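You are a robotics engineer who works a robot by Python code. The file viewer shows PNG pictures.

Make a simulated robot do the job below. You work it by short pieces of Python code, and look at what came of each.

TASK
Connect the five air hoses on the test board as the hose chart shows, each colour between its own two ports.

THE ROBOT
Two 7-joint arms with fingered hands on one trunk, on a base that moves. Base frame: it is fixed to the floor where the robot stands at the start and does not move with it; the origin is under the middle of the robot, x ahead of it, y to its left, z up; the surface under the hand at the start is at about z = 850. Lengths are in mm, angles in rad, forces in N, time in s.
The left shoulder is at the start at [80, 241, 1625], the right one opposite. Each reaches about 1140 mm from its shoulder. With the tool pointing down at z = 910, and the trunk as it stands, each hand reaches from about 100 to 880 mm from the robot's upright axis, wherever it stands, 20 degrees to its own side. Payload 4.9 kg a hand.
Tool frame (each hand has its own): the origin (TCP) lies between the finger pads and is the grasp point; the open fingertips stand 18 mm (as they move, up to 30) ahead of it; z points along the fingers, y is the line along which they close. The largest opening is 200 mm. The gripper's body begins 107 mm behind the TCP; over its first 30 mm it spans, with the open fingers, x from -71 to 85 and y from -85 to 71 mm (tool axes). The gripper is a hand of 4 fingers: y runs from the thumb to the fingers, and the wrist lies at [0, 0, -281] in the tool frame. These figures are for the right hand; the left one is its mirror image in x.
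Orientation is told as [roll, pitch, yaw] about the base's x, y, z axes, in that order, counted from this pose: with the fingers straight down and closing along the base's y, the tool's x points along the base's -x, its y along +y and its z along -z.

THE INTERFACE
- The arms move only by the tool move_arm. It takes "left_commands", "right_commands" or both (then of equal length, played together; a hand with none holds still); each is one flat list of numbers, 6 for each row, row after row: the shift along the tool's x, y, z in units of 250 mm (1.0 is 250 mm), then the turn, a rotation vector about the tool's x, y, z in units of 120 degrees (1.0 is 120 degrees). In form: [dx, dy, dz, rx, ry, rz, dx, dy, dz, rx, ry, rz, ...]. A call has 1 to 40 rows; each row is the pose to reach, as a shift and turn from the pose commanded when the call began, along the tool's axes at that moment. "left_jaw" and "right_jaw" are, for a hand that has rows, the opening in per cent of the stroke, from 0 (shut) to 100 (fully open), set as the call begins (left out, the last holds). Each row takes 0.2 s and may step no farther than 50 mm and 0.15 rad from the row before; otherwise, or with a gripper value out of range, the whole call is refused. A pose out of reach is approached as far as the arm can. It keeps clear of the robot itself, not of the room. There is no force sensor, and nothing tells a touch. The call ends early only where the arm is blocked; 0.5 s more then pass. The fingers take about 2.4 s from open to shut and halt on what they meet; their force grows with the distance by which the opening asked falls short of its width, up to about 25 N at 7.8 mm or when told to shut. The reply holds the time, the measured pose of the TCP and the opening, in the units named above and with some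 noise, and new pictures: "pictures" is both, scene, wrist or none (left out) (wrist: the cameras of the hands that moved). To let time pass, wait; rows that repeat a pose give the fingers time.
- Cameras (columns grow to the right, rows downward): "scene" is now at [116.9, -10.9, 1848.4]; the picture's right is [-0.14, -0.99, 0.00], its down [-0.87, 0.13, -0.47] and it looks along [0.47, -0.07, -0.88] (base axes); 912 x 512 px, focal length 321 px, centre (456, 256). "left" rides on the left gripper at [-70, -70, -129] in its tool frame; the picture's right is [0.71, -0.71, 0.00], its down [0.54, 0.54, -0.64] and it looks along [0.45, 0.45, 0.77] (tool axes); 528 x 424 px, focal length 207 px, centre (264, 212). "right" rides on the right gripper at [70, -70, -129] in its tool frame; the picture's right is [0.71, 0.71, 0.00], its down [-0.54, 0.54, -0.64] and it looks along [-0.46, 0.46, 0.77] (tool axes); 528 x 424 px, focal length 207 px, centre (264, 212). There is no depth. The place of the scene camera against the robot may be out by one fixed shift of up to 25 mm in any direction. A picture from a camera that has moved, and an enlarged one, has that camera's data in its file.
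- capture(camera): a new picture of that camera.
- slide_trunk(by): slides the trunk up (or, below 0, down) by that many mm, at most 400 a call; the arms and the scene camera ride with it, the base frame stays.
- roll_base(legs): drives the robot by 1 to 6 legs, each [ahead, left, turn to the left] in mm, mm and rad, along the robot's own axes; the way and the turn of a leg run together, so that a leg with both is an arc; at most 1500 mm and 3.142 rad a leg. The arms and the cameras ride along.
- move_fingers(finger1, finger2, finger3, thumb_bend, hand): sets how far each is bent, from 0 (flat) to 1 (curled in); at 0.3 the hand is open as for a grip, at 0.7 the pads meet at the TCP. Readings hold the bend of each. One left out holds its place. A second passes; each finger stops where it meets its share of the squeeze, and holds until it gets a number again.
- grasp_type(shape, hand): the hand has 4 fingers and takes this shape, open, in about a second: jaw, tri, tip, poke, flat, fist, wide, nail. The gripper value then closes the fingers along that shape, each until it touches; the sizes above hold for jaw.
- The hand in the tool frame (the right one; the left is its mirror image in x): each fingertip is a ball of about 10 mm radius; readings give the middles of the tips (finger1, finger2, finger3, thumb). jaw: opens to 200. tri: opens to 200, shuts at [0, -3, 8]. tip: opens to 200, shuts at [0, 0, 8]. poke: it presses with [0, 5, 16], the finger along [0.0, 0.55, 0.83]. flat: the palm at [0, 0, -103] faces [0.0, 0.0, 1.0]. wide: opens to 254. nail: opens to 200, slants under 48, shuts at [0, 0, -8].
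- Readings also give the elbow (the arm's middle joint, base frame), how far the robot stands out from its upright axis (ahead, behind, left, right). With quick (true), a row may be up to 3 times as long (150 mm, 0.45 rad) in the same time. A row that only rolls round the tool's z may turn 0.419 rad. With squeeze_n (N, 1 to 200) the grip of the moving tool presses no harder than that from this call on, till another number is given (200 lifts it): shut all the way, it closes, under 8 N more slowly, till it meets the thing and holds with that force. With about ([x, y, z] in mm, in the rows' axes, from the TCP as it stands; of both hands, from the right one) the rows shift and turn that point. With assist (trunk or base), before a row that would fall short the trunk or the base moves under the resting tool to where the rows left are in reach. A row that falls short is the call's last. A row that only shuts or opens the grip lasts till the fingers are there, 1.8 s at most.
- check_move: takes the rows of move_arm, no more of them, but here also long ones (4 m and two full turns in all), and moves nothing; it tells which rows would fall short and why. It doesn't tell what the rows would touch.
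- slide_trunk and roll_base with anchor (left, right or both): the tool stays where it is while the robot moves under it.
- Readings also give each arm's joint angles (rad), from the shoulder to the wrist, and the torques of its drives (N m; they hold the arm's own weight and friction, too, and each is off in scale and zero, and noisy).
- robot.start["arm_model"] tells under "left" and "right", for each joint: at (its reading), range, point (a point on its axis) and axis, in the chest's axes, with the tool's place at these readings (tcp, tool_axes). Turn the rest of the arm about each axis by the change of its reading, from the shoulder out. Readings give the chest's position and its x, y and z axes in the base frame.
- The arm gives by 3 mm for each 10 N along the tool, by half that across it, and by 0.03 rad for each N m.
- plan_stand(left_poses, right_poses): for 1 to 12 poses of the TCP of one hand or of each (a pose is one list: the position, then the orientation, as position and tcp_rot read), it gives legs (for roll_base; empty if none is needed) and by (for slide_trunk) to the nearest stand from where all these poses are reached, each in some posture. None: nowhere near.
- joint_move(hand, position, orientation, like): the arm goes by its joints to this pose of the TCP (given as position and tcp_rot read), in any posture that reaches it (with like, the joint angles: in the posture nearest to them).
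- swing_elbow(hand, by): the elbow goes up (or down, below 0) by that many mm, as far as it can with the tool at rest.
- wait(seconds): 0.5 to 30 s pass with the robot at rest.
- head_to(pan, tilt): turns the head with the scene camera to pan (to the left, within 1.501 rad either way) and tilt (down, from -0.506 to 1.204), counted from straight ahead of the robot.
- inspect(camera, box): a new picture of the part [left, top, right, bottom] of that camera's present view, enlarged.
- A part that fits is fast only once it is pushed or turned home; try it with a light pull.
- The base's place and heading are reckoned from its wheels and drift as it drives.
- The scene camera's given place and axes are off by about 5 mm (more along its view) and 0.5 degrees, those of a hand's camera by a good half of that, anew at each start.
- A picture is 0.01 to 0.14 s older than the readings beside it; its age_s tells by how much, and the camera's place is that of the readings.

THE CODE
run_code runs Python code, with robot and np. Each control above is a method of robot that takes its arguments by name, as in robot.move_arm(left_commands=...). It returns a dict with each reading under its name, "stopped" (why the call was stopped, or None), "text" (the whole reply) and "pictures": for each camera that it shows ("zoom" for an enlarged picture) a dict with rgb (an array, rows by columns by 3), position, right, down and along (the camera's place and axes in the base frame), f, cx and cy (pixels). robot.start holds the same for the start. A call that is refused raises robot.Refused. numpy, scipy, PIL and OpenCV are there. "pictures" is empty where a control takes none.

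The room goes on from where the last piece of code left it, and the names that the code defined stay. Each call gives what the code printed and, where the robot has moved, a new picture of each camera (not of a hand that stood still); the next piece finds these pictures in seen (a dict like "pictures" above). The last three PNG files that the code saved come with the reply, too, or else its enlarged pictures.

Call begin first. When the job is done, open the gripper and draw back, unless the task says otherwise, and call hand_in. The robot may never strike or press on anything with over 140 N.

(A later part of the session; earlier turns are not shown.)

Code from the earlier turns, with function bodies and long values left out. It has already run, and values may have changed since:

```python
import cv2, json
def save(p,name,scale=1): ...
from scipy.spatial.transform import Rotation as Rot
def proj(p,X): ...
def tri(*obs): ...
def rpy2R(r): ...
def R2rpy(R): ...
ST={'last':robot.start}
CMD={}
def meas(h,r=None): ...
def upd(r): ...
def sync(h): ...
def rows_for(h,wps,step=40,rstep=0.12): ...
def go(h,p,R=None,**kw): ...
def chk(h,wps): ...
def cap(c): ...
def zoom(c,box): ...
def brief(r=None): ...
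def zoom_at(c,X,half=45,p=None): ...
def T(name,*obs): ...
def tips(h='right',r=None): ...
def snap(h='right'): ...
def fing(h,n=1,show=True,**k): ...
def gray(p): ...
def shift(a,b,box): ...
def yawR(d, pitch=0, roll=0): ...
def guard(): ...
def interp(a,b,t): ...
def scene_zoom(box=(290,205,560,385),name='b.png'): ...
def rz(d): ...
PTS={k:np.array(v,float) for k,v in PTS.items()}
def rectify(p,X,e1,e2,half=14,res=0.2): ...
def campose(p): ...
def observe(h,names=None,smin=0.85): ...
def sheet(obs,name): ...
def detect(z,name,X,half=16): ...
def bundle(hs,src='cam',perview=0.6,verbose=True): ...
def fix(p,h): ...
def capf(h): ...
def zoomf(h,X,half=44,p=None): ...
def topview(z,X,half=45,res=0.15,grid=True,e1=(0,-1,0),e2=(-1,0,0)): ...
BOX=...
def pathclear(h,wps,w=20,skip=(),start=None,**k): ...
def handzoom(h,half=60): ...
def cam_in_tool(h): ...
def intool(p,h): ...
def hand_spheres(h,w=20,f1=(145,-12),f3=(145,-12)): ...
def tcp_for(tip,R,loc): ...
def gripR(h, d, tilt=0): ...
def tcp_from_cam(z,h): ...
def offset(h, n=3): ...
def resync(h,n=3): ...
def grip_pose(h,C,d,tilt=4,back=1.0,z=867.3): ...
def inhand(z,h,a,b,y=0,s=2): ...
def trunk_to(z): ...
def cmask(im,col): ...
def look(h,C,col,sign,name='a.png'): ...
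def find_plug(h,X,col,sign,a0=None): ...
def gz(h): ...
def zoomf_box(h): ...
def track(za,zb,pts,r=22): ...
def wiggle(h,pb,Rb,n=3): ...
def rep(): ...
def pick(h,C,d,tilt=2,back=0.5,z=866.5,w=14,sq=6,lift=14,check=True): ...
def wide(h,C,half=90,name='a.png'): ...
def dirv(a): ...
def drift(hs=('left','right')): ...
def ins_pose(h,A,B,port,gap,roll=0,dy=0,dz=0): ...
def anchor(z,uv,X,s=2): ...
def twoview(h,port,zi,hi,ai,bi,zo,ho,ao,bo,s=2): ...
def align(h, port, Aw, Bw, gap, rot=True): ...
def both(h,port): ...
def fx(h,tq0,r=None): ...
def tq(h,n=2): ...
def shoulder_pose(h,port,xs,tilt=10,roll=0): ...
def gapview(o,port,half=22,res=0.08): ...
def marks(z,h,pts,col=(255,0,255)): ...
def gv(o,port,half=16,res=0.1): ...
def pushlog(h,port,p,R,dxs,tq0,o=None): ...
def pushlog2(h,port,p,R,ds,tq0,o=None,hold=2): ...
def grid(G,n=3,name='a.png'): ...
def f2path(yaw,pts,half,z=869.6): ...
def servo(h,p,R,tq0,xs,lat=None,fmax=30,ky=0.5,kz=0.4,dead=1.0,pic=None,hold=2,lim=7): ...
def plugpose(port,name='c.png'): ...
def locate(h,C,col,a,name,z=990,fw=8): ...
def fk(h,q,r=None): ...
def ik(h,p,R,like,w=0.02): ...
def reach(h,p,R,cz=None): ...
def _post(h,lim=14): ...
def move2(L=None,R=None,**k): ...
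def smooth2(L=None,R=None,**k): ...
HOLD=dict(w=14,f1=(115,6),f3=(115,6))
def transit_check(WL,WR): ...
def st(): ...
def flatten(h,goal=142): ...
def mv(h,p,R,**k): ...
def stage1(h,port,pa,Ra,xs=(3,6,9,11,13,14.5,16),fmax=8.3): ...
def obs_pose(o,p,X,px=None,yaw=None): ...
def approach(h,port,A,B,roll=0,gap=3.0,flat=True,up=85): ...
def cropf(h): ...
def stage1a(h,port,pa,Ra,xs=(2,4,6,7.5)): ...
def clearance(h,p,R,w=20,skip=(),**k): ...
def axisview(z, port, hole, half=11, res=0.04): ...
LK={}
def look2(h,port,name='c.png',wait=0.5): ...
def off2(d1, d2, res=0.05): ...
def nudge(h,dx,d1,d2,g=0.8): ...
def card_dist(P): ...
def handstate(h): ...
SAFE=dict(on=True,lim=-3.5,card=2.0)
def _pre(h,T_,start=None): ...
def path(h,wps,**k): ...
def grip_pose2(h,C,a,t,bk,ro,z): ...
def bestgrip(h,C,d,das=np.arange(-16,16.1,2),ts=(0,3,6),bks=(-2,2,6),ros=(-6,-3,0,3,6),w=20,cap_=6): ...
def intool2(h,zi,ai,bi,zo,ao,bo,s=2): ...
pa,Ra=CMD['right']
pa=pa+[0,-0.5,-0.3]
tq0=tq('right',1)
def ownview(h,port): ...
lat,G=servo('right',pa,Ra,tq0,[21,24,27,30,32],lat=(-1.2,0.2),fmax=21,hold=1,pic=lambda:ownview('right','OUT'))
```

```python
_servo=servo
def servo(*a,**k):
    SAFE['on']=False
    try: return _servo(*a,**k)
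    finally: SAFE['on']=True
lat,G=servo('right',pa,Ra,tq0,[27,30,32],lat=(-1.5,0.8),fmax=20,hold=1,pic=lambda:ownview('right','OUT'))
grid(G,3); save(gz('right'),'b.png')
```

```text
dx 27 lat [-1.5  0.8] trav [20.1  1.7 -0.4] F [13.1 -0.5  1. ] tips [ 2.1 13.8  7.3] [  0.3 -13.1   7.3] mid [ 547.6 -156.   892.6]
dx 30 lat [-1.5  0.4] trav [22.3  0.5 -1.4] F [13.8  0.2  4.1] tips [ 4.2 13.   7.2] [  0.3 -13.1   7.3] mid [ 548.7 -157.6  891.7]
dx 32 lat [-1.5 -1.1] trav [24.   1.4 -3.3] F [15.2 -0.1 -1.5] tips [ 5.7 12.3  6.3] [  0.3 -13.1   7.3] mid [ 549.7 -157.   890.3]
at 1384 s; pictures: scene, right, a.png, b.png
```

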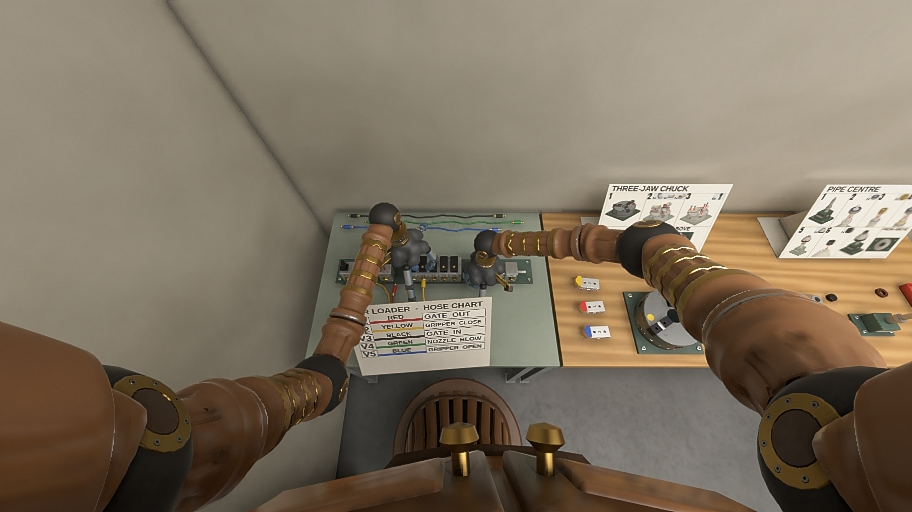

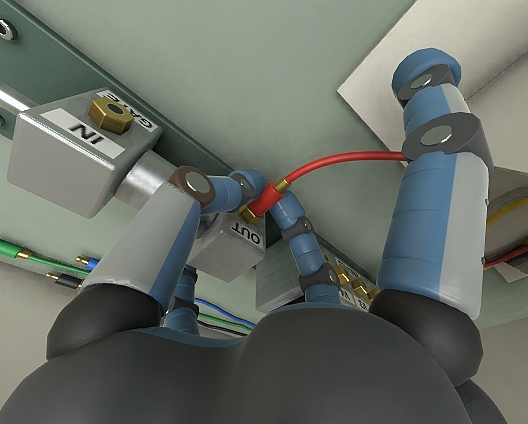

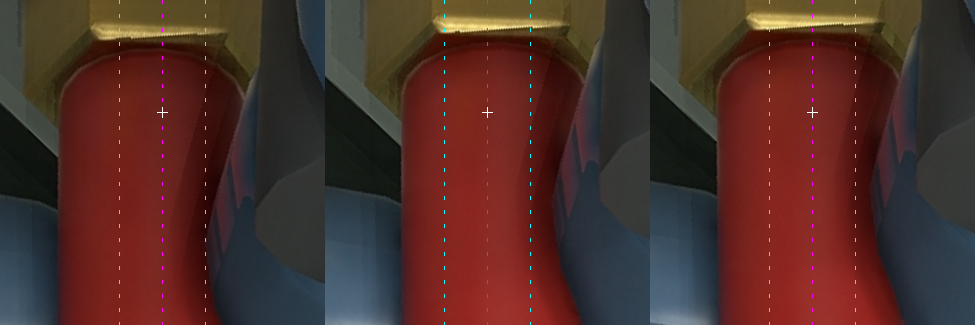

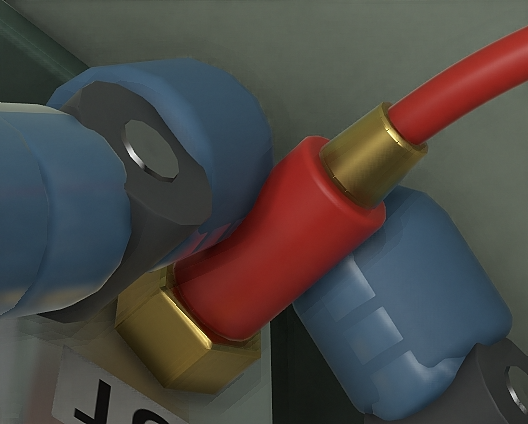

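```python
lat,G=servo('right',pa,Ra,tq0,[24,18,14],lat=(0,-1.5),dead=5,hold=1,pic=lambda:ownview('right','OUT'))
grid(G,3)
def release(h,up=35):
    SAFE['on']=False
    try:
        pm,Rm=meas(h); R=CMD[h][1]; pm=pm+[-1,0,0.5]
        path(h,[(pm,R)],step=4,verbose=False); path(h,[(pm,R)]*3+[(pm+[0,0,3],R),(pm+[0,0,up],R)],step=9,jaw=10,squeeze_n=30,verbose=False)
    finally: SAFE['on']=True
release('right'); mv('right',(565,-155,990),yawR(0,pitch=-5),hold=1); upd(robot.wait(seconds=0.5)); plugpose('OUT')
BOX['plugOUT']=(525,562,-165,-149,888,904)
```

```text
dx 24 lat [ 0.  -1.5] trav [22.9  0.  -3.6] F [ 2.9 -0.4  4. ] tips [ 4.1 12.8  7. ] [  0.3 -13.1   7.3] mid [ 549.4 -158.1  889.6]
dx 18 lat [ 0.  -1.5] trav [19.2  0.6 -2.4] F [-3.8 -3.5  5.2] tips [ 1.2 13.6  6.8] [  0.3 -13.1   7.3] mid [ 547.2 -157.2  890.9]
dx 14 lat [ 0. -3.] trav [17.3  1.5 -3. ] F [-7.4 -3.9  0.1] tips [-0.5 12.7  7. ] [  0.3 -13.1   7.3] mid [ 546.1 -156.8  890.1]
right at [ 563.5 -155.4  989.7] err [-1.5 -0.4 -0.3] rerr [-0.  7.  1.] elbow [413.6, -478.5, 1502.7] q [ 0.54  1.01 -2.15  1.49  0.86 -1.02 -0.22]
[-40.53 309.46 221.49] [-63.33 -69.37 218.6 ]
at 1394 s; pictures: scene, right, a.png, c.png
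```

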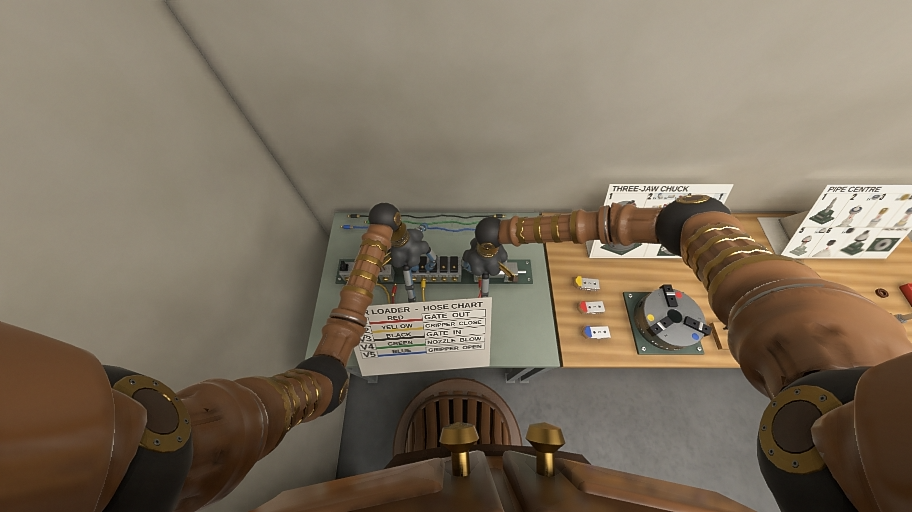

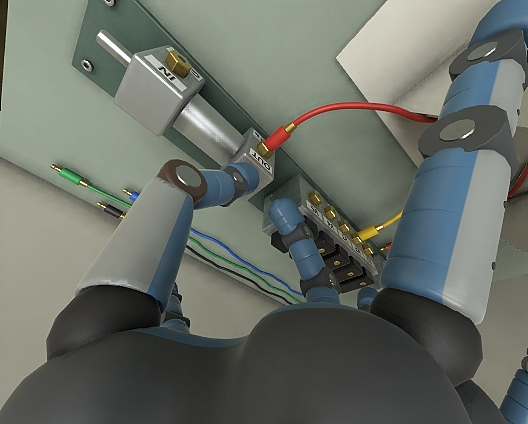

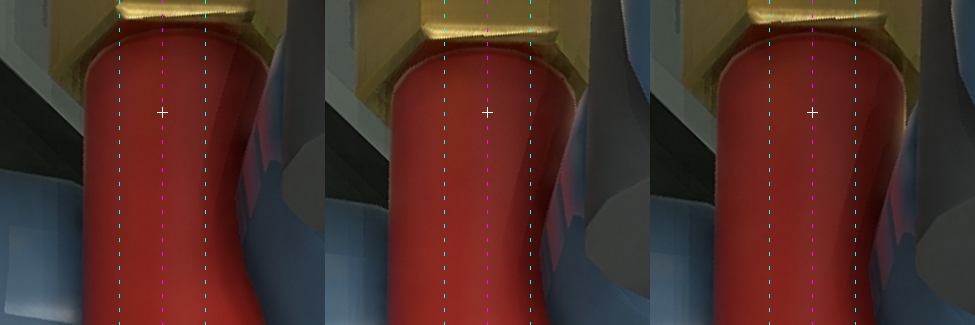

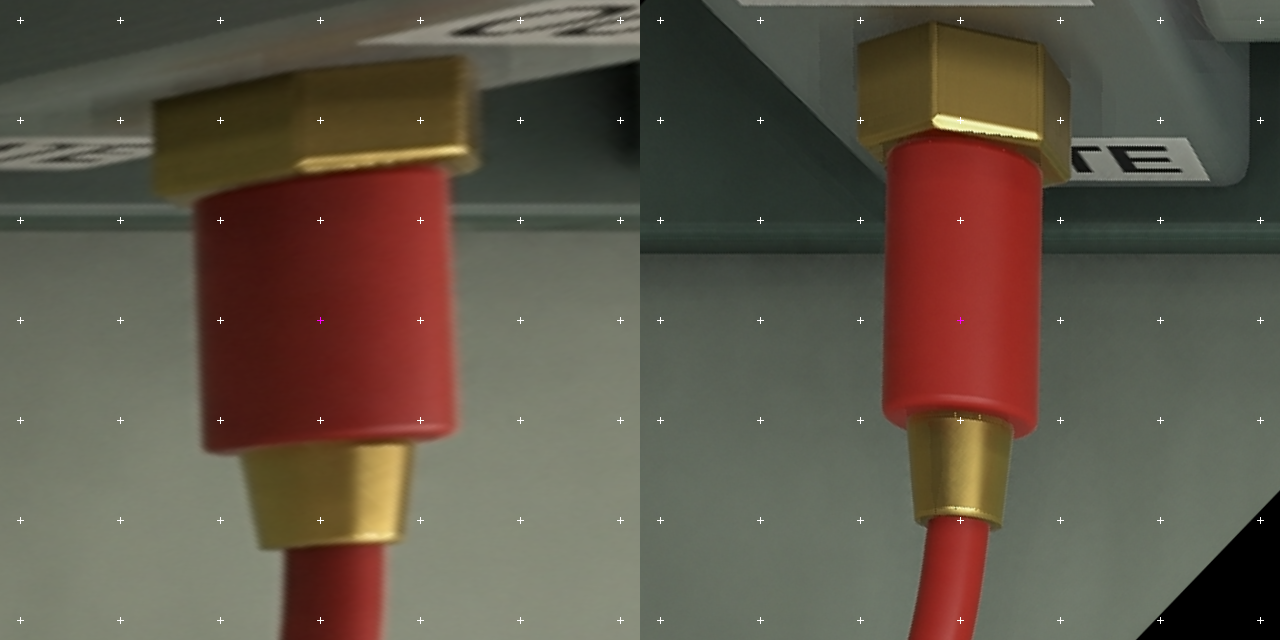

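```python
mv('left',(572,135,1010),yawR(-180),hold=1); wide('left',(500,140),100,'a.png')
CL,dL,im=find_plug('left',(543,140),'red',1,a0=-10)
print(bestgrip('left',CL,dL))
```

```text
left at [ 572.6  133.4 1009.2] err [ 0.6 -1.6 -0.8] rerr [-4.  5. -2.] elbow [161.6, 189.4, 1321.1] q [ 0.78  0.12 -0.92  1.54  0.1  -1.61 -1.43]
left red centre [541.12 157.88 857.5 ] dir -15.0 score 0.78
(np.float64(4.3), -15.0, 3, 6, 0, (4.8, 'man', 'f3'))
(np.float64(4.0), -15.0, 6, 6, 0, (4.8, 'man', 'f3'))
(np.float64(3.7), -13.0, 3, 6, 0, (4.7, 'card', 'f1'))
(np.float64(3.7), -15.0, 6, 6, -3, (7.5, 'hexBLOW', 'th'))
(np.float64(3.2), -13.0, 6, 6, -3, (6.6, 'card', 'f1'))
(-15.0, 3, 6, 0)
at 1396 s; pictures: scene, left, a.png
```

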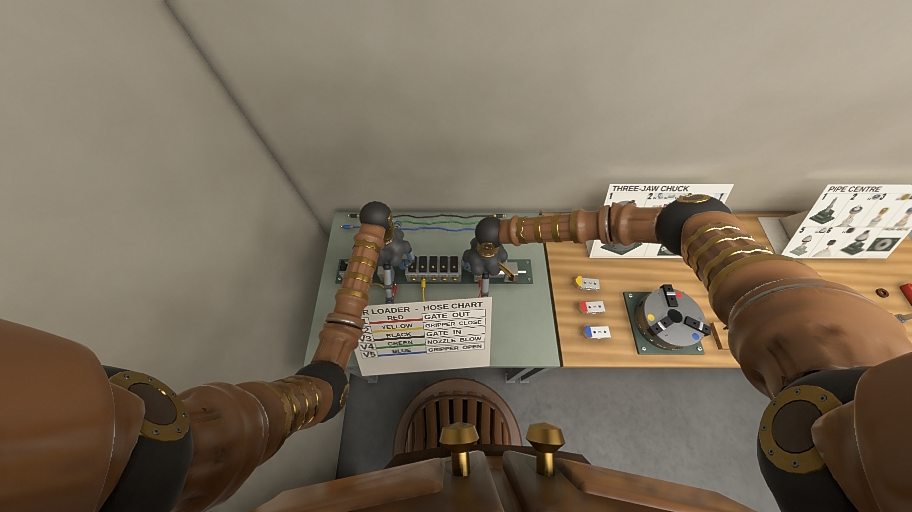

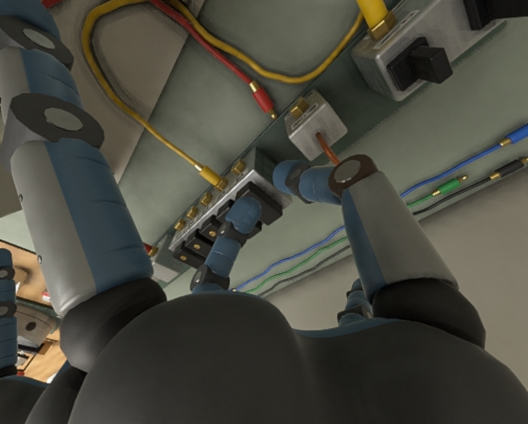

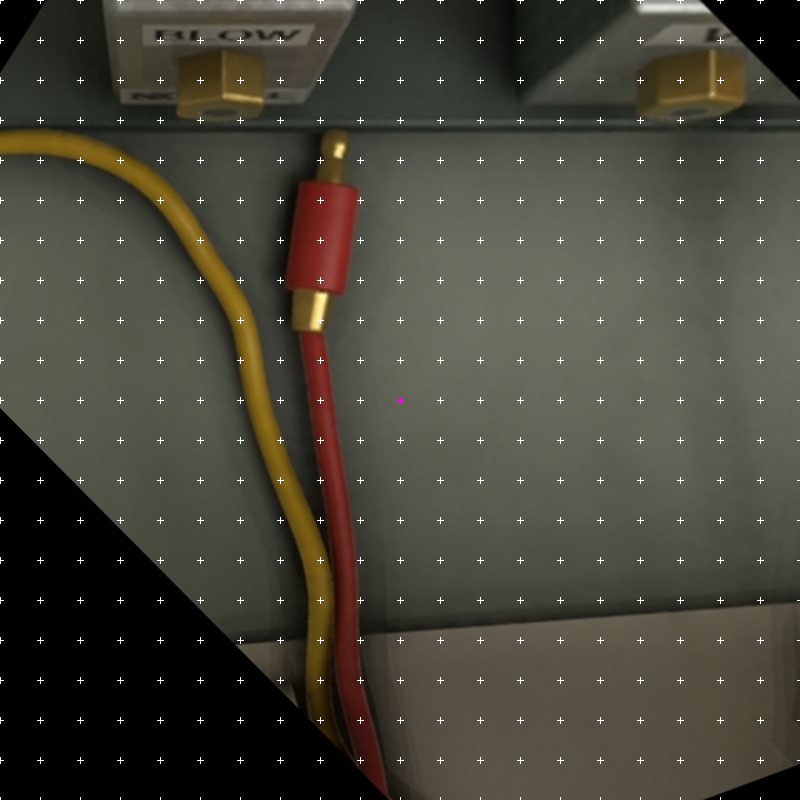

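```python
mv('left',(572,152,1010),yawR(-193),hold=2); upd(robot.wait(seconds=0.6))
CL,dL,im=find_plug('left',(541,159.5),'red',1,a0=-8); z_=zoomf('left',CL,60); save(dict(rgb=np.hstack([cv2.resize(topview(z_,CL,40,0.15),(533,533)),im])),'a.png')
for a in (-11,-13,-15):
    for t in (2,5):
        p,R=grip_pose2('left',CL+[0,-0.7,0],a,t,0,0,868.5); print(a,t,pathclear('left',[(p+[20,-4,95],R),(p+[3,0,55],R),(p,R)],19,skip=('table',)),clearance('left',p,R,skip=('table',),**HOLD)[:2])
```

```text
left at [ 572.6  152.6 1008.6] err [ 0.6  0.6 -1.4] rerr [-1.  2. -2.] elbow [155.5, 196.2, 1319.4] q [ 0.82  0.12 -0.93  1.54  0.09 -1.61 -1.68]
left red centre [539.38 159.62 857.5 ] dir -8.0 score 0.98
-11 2 [(0.7, 'card', 'f1'), (2.1, 'tube', 'palm'), (3.6, 'hexBLOW', 'th'), (10.7, 'noz', 'th')] [(-2.0, 'plate', 'f3'), (-1.1, 'card', 'f1')]
-11 5 [(0.4, 'card', 'f1'), (4.8, 'hexBLOW', 'th'), (8.2, 'tube', 'palm'), (10.7, 'noz', 'th')] [(-1.4, 'card', 'f1'), (4.0, 'plate', 'f3')]
-13 2 [(1.6, 'tube', 'palm'), (2.1, 'hexBLOW', 'th'), (4.9, 'card', 'f1'), (8.9, 'man', 'f3')] [(-2.0, 'plate', 'f3'), (1.6, 'tube', 'palm')]
-13 5 [(3.5, 'hexBLOW', 'th'), (4.7, 'card', 'f1'), (7.5, 'tube', 'palm'), (9.1, 'man', 'f3')] [(2.5, 'card', 'f1'), (4.0, 'plate', 'f3')]
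-15 2 [(0.5, 'hexBLOW', 'th'), (1.2, 'tube', 'palm'), (5.2, 'man', 'f3'), (8.1, 'noz', 'th')] [(-2.0, 'plate', 'f3'), (1.2, 'tube', 'palm')]
-15 5 [(2.1, 'hexBLOW', 'th'), (5.2, 'man', 'f3'), (6.9, 'tube', 'palm'), (9.0, 'card', 'f1')] [(3.0, 'hexBLOW', 'th'), (4.0, 'plate', 'f3')]
at 1398 s; pictures: scene, left, a.png
```

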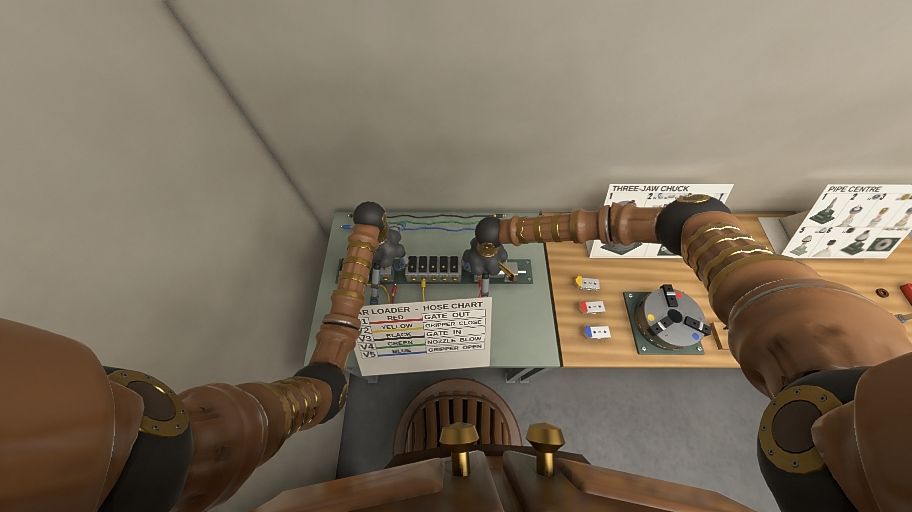

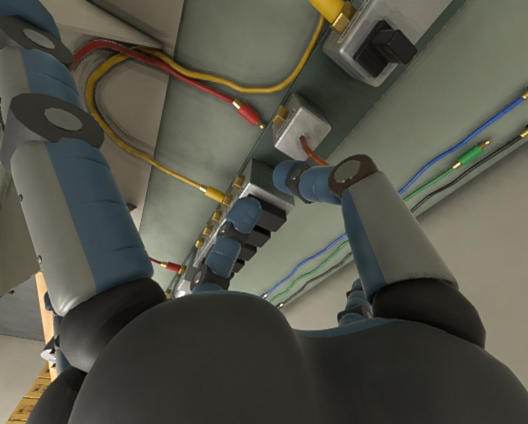

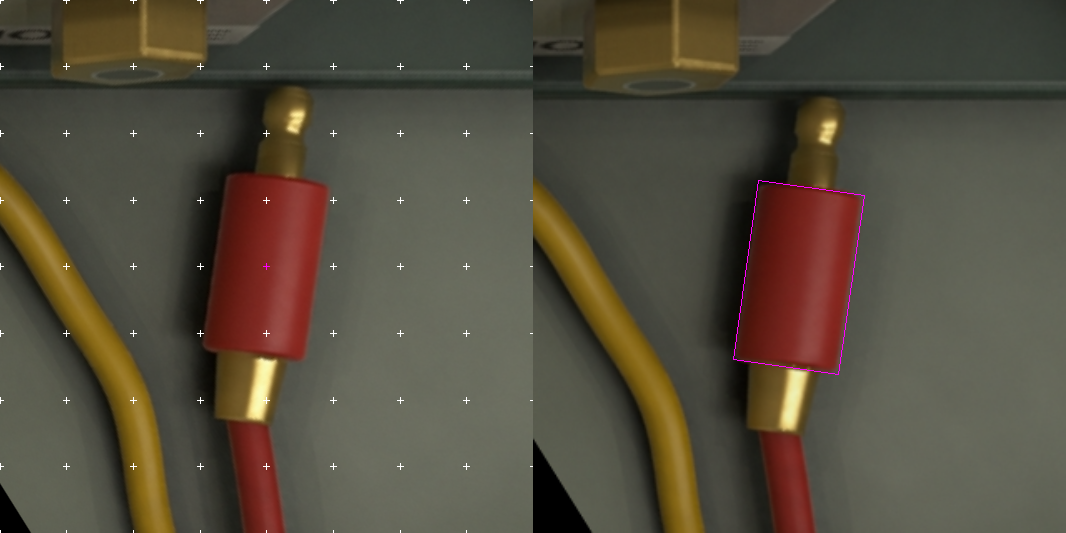

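```python
def pick2(h,p,R,W=None,w=9.5,lift=((0,0,9),(0,0,30)),minw=9):
    for q in (W or [p+[0,0,60]]): mv(h,q,R,verbose=False,**{h+'_jaw':w})
    mv(h,p+[0,0,22],R,hold=2,verbose=False,squeeze_n=30,**{h+'_jaw':w}); resync(h,3); tq0=tq(h,1)
    for dz in (7,0): mv(h,p+[0,0,dz],R,step=3,hold=1); print(np.round(fx(h,tq0),1))
    za=gz(h); save(za,'a.png')
    go(h,p,R,jaw=0,hold=6,squeeze_n=6,verbose=False); tips(h)
    wd=ST['last'][h+'_gripper_width']
    if not minw<wd<15.5: raise RuntimeError('width %s'%wd)
    path(h,[(p+l,R) for l in lift],step=5,hold=1); tips(h)
    z=gz(h); save(z,'b.png',2); return z
p,R=grip_pose2('left',CL+[0,-0.7,0]-1.5*dL,-13,4,0,0,866.0)
SAFE.update(card=0)
zl=pick2('left',p,R,W=[p+[20,-4,95],p+[3,0,55]],lift=((-1,0,9),(-2,0,40)))
SAFE.update(card=2)
```

```text
left at [536.6 158.8 872.8] err [-0.75 -0.46 -0.18] rerr [-0.  3. -3.] elbow [128.6, 172.8, 1309.8] q [ 0.84  0.03 -0.87  1.26  0.04 -1.21 -1.78]
[ 0.3  0.  -0.4]
left at [538.1 159.7 869.2] err [0.75 0.44 3.22] rerr [ 1.  2. -1.] elbow [133.7, 174.0, 1312.9] q [ 0.83  0.04 -0.87  1.24  0.04 -1.2  -1.78]
[-0.2 -0.5 -7.3]
tip 13.2 [0.19, 0.68, 0.24, 0.68] [[-127.0, 0.4, 1.0], [-0.4, 14.9, 6.5], [119.1, -0.2, 5.4], [-0.4, -13.8, 7.2]]
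left at [533.6 158.5 907.8] err [-1.75 -0.76  1.82] rerr [ 0.  1. -2.] w 12.7 t 1409.1
tip 12.7 [0.26, 0.69, 0.27, 0.68] [[-116.3, 0.7, 6.3], [-0.4, 14.9, 6.5], [115.3, -0.9, 7.1], [-0.4, -13.8, 7.2]]
at 1409 s; pictures: scene, left, a.png, b.png
```

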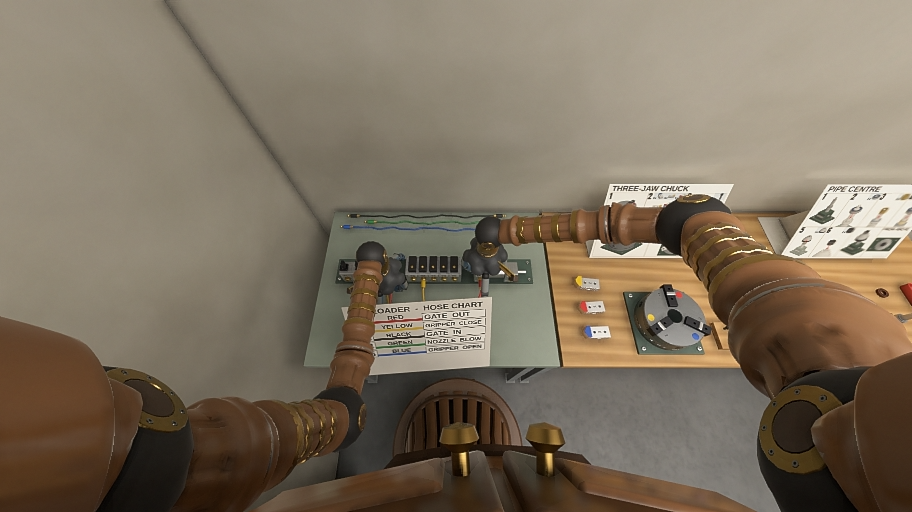

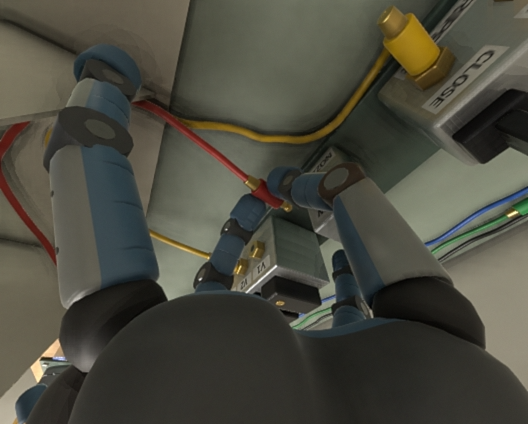

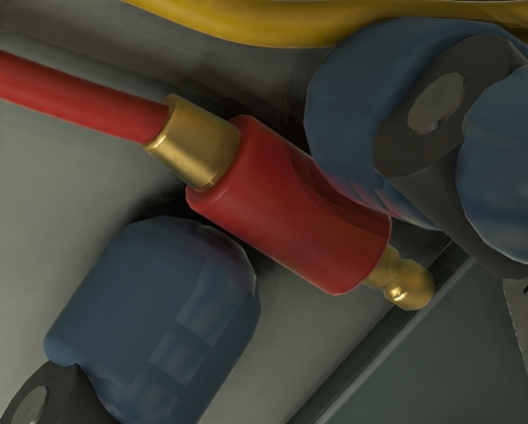

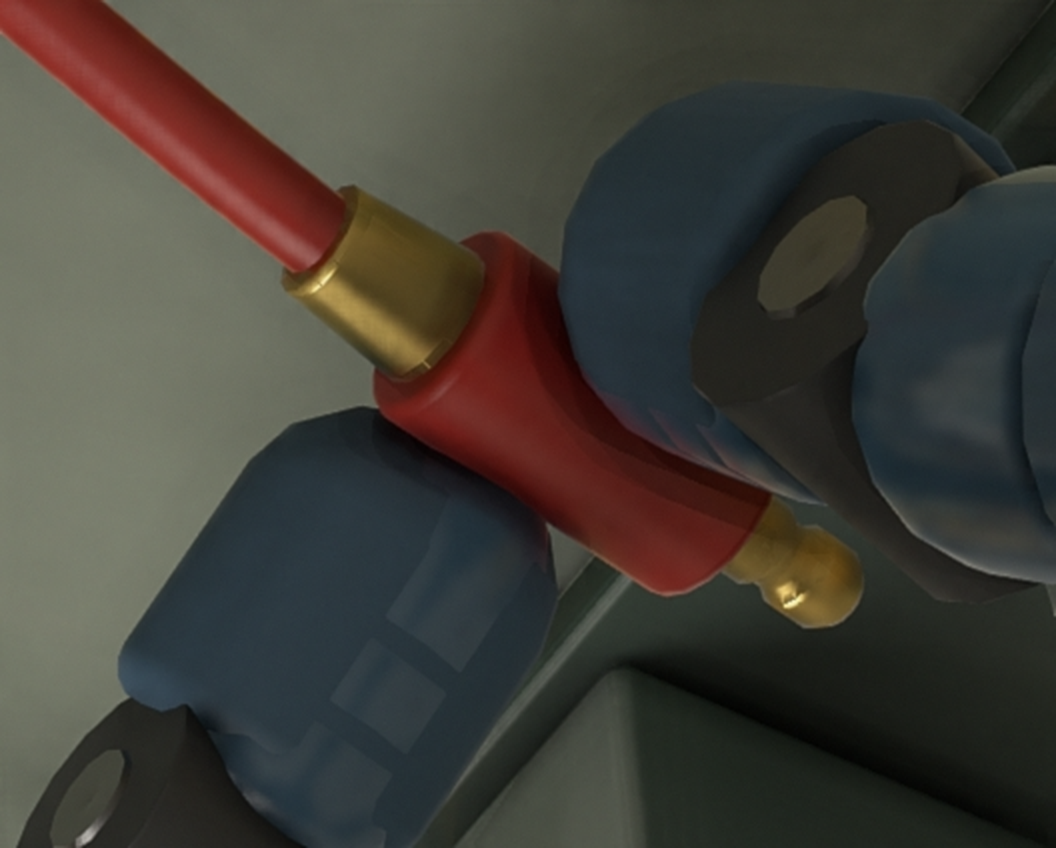

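```python
pr,Rr=obs_pose('right',(572,-175,1005),PTS['V2']+[-20,15,10])
smooth2(L=((540,156,972),R),R=(pr,Rr),vmax=22); smooth2(L=((539,50,955),yawR(-182,pitch=-4)),vmax=22); st()
upd(robot.wait(seconds=0.5)); zl=gz('left'); pm,Rm=meas('left'); zo=zoomf('right',pm+Rm@[0,0,20],44); save(zl,'a.png',2); save(zo,'b.png',2); tips('left')
```

```text
L [538.9, 49.5, 955.4] 12.7 elb [116.8, 153.4, 1309.1] [ 0.69 -0.   -0.94  1.5  -0.02 -1.42 -1.36] | R [573.2, -174.7, 1005.4] 18.9 [ 0.74  1.02 -2.14  1.44  1.33 -0.75 -0.86]
tip 12.7 [0.26, 0.68, 0.27, 0.68] [[-115.6, 0.0, 7.5], [0.8, 15.6, 6.5], [115.3, -0.9, 7.1], [-0.4, -13.8, 7.2]]
at 1414 s; pictures: scene, right, left, a.png, b.png
```

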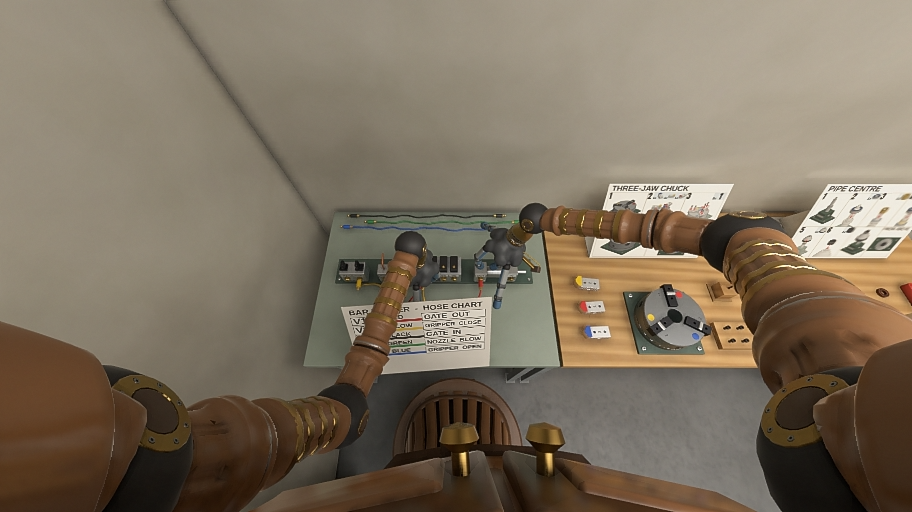

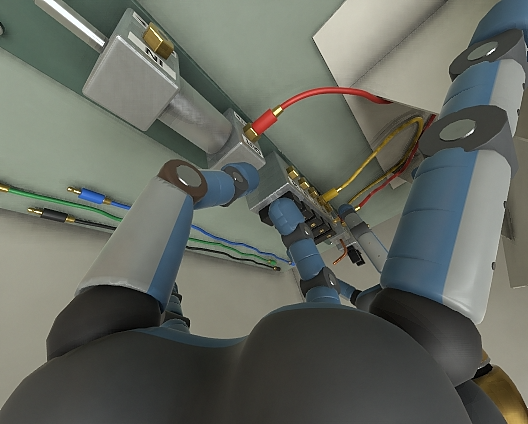

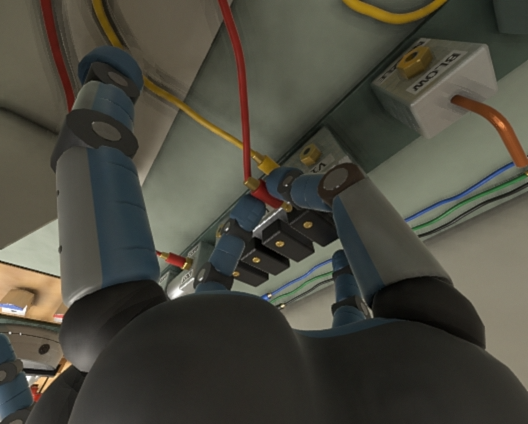

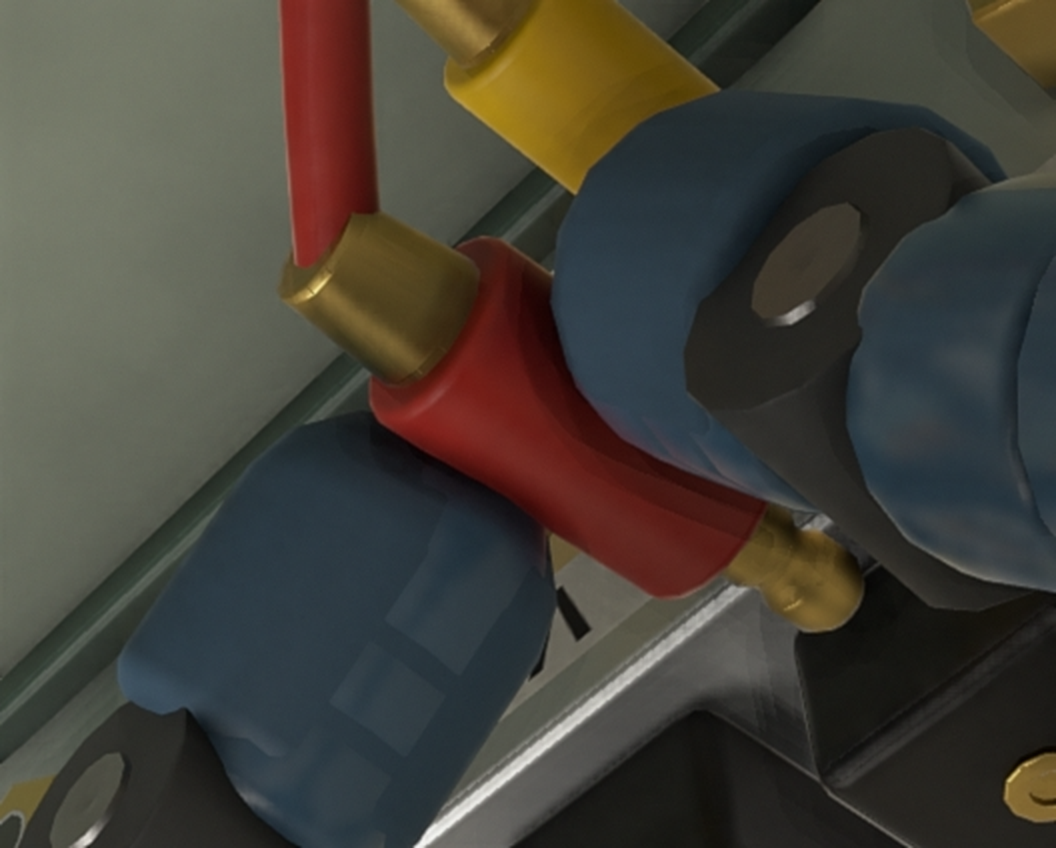

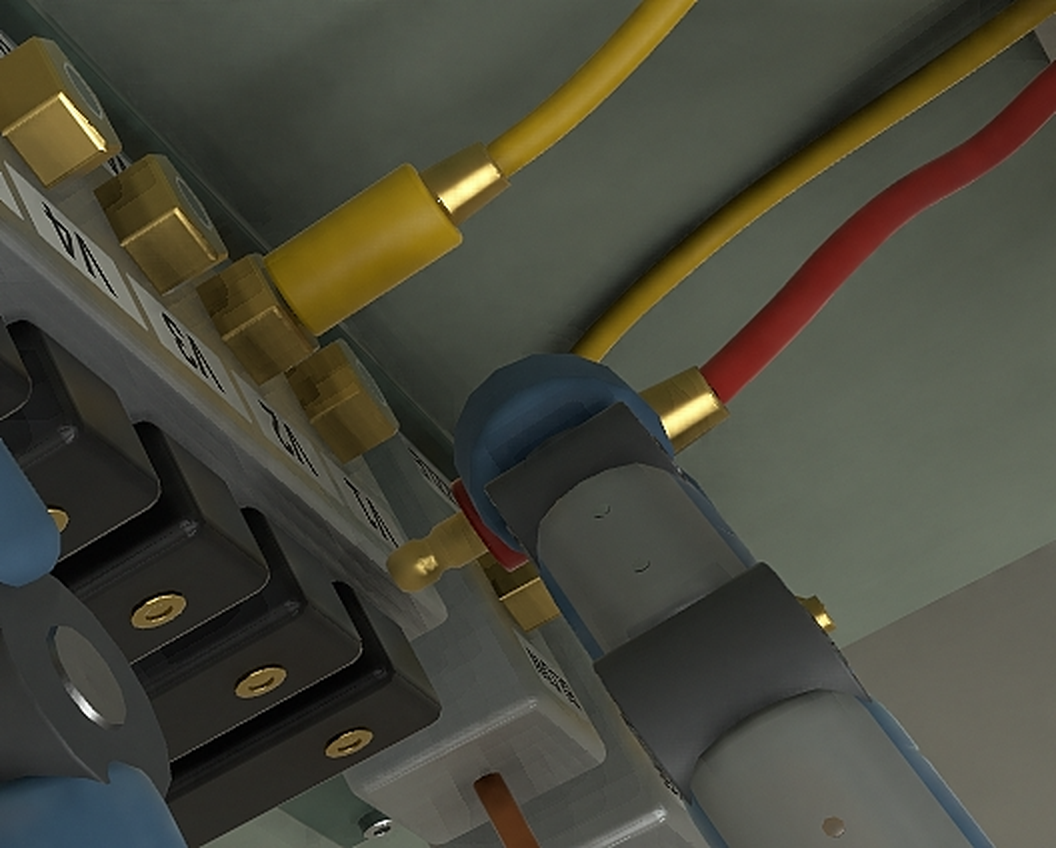

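```python
A,B=intool2('left',zl,(812,580),(320,250),zo,(414,567),(713,392))
def slotpose(h,port,x,tilt,roll,zt=7):
    R=Rot.from_euler('x',np.radians(roll)).as_matrix()@yawR(-180 if h=='left' else 0,pitch=-tilt); return np.array([x,PTS[port][1],896.])-R@[0,0,zt],R
for tilt in (4,8,12):
    for roll in (-15,-22):
        p_,R_=slotpose('left','V1',530,tilt,roll)
        print(tilt,roll,pathclear('left',[(p_,R_),(p_+[16,0,0],R_)],12,f1=(115,6),start=(p_+[0,0,50],R_))[:3],clearance('left',p_+[8,0,0],R_,**HOLD)[:2],clearance('left',p_+[16,0,0],R_,20)[:1])
for tilt in (4,8,12):
    R_=yawR(-180,pitch=-tilt); print(tilt,clearance('left',np.array([541,50,910.])-R_@[0,0,7],R_,14,f1=(115,6),f3=(115,6))[:3])
```

```text
A [25.58 -1.47 11.82] [0.1, 0.1] B [-20.87   1.94   8.74] [0.2, 0.2] 46.67323049645543
4 -15 [(-0.9, 'plugV2', 'f2'), (-0.4, 'coil', 'f3'), (6.3, 'hexV1', 'th')] [(-8.9, 'coil', 'f3'), (-7.1, 'man', 'f3')] [(-3.6, 'plugV2', 'f2')]
4 -22 [(0.4, 'coil', 'f3'), (1.5, 'plugV2', 'f2'), (6.0, 'hexV1', 'th')] [(-8.4, 'man', 'f3'), (-6.7, 'coil', 'f3')] [(-0.5, 'plugV2', 'f2')]
8 -15 [(-0.9, 'plugV2', 'f2'), (3.2, 'coil', 'f3'), (6.2, 'hexV1', 'th')] [(-9.3, 'coil', 'f3'), (-7.9, 'man', 'f3')] [(-3.6, 'plugV2', 'f2')]
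8 -22 [(1.5, 'plugV2', 'f2'), (3.8, 'coil', 'f3'), (6.0, 'hexV1', 'th')] [(-8.8, 'man', 'f3'), (-7.4, 'coil', 'f3')] [(-0.5, 'plugV2', 'f2')]
12 -15 [(-1.0, 'plugV2', 'f2'), (6.1, 'hexV1', 'th'), (6.7, 'coil', 'f3')] [(-9.0, 'coil', 'f3'), (-7.2, 'man', 'f3')] [(-3.7, 'plugV2', 'f2')]
12 -22 [(1.4, 'plugV2', 'f2'), (5.9, 'hexV1', 'th'), (7.2, 'coil', 'f3')] [(-7.6, 'coil', 'f3'), (-7.5, 'man', 'f3')] [(-0.5, 'plugV2', 'f2')]
4 [(-0.8, 'man', 'f3'), (-0.4, 'coil', 'f3'), (-0.2, 'plugV2', 'f2')]
8 [(-1.1, 'coil', 'f3'), (-0.2, 'plugV2', 'f2'), (1.2, 'man', 'f3')]
12 [(-0.9, 'coil', 'f3'), (-0.2, 'plugV2', 'f2'), (2.5, 'man', 'f3')]
at 1414 s; pictures: none, as the robot has not moved
```

```python
def seat_begin(h,A,B,sup='V2',tilt=8,x=540,roll=0):
    d=A-B; sx=1 if h=='left' else -1; yaw0=-180 if h=='left' else 0
    w=yawR(yaw0)@d; R=Rot.from_euler('x',np.radians(roll)).as_matrix()@yawR(yaw0-np.degrees(np.arctan2(w[1],w[0])),pitch=-tilt)
    M=B+d*(-B[0]/d[0]); x=min(x,572.0-3.5-abs(A[0])); p=np.array([x,PTS[sup][1],911.0])-R@M; print('mid',M,'x',x)
    SAFE['lim']=-6
    try: smooth2(**{'L' if h=='left' else 'R':(p+[0,0,12],R)},vmax=10); resync(h,2); mv(h,p+[0,0,2],R,step=3,hold=1)
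    finally: SAFE['lim']=-3.5
    SE.update(h=h,p=p,R=R,tq0=tq(h,1),G=[np.asarray(gz(h)['rgb'])],sup=sup)
SE={}
def seat_step(dzs):
    h=SE['h']; SAFE['on']=False
    try:
        for dz in dzs:
            go(h,SE['p']+[0,0,dz],SE['R'],step=1.2,hold=3,squeeze_n=2,verbose=False); F=fx(h,SE['tq0']); print(dz,meas(h)[0]-SE['p'],np.round(F,1)); tips(h)
            SE['G'].append(np.asarray(gz(h)['rgb']))
            if F[2]<-14: break
    finally: SAFE['on']=True
    grid([SE['G'][0]]+SE['G'][-3:][-len(dzs):],2,'a.png')
seat_begin('left',A,B,tilt=8); seat_step([-1.5,-3.5,-5])
```

```text
mid [ 0.    0.4  10.13] x 540
left at [539.3  50.7 920.8] err [ 0.68  0.39 -2.23] rerr [ 7.  3. -7.] elbow [105.3, 140.6, 1312.4] q [ 0.7  -0.04 -0.91  1.43 -0.07 -1.27 -1.42]
-1.5 [ 0.28  0.89 -2.13] [ 0.6  0.3 -3.3]
tip 12.8 [0.12, 0.68, 0.13, 0.67] [[-136.5, -0.6, -5.5], [0.9, 15.2, 8.1], [134.8, 0.5, -4.9], [0.0, -14.8, 6.3]]
-3.5 [ 0.98  1.49 -4.33] [ 0.7 -0.7 -3.3]
tip 13.5 [0.12, 0.68, 0.12, 0.67] [[-136.0, -0.1, -5.5], [-0.4, 15.4, 8.6], [135.9, 0.1, -4.6], [0.0, -14.8, 6.3]]
-5 [ 0.78  1.69 -5.13] [ 0.9 -1.8 -3.1]
tip 13.6 [0.12, 0.68, 0.12, 0.67] [[-136.0, -0.1, -5.5], [-0.4, 15.4, 8.6], [135.9, 0.1, -4.6], [-0.4, -14.6, 8.7]]
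at 1422 s; pictures: scene, left, a.png
```

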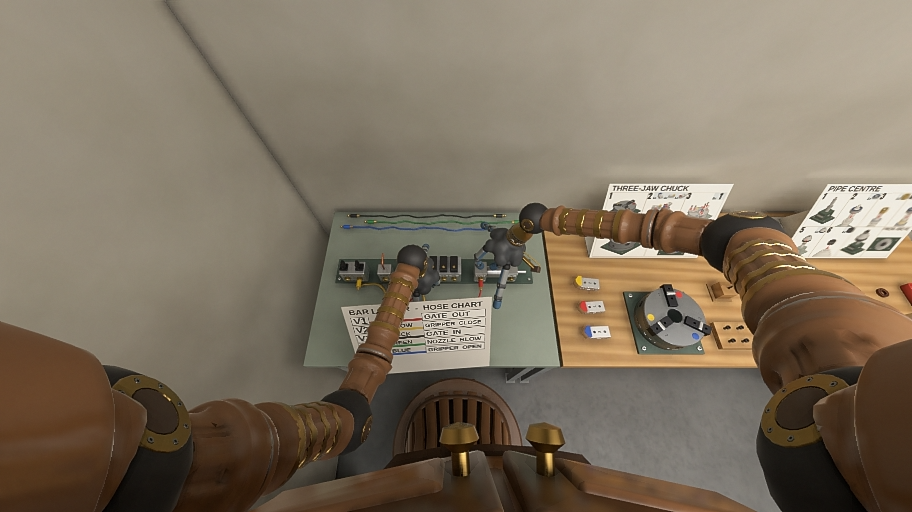

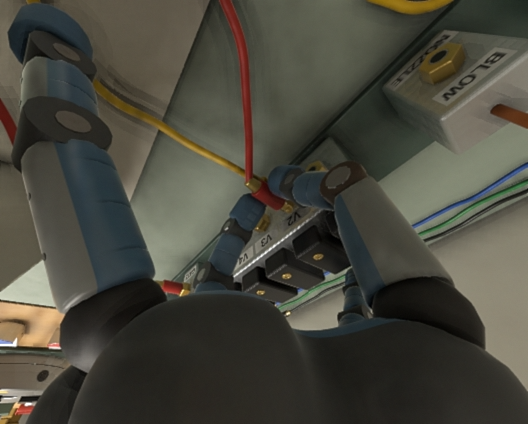

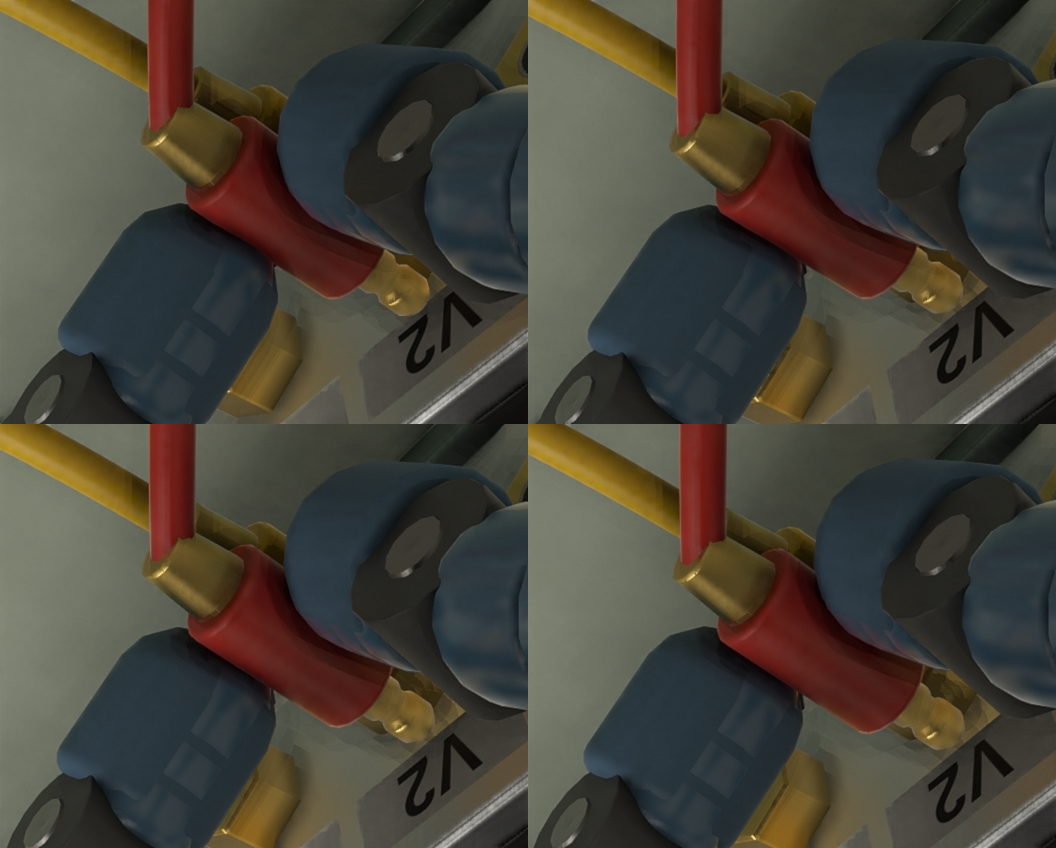

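```python
seat_step([-6.0])
def seat_end(sq=6):
    h=SE['h']; o='right' if h=='left' else 'left'; p,R=SE['p'],SE['R']; SAFE['on']=False
    try: z0=CMD[h][0]; path(h,[(z0+[0,0,0.7],R),(z0+[0,0,3],R),(p+[0,0,32],R)],step=7,squeeze_n=sq,hold=1,verbose=False)
    finally: SAFE['on']=True
    upd(robot.wait(seconds=0.5)); tips(h); zi=gz(h); pm,Rm=meas(h); zo=zoomf(o,pm+Rm@[0,0,20],44); save(zi,'a.png',2); save(zo,'b.png',2); return zi,zo
zi,zo=seat_end()
```

```text
-6.0 [ 0.68  1.89 -5.33] [ 0.2 -1.3 -2.2]
tip 13.5 [0.12, 0.68, 0.12, 0.67] [[-136.0, -0.1, -5.5], [-0.4, 15.4, 8.6], [135.6, -0.5, -6.5], [0.0, -15.4, 8.0]]
tip 12.7 [0.26, 0.68, 0.26, 0.67] [[-115.7, 0.7, 6.4], [1.7, 15.2, 7.3], [116.3, -0.2, 6.2], [0.2, -14.7, 8.5]]
at 1425 s; pictures: scene, left, a.png, b.png
```

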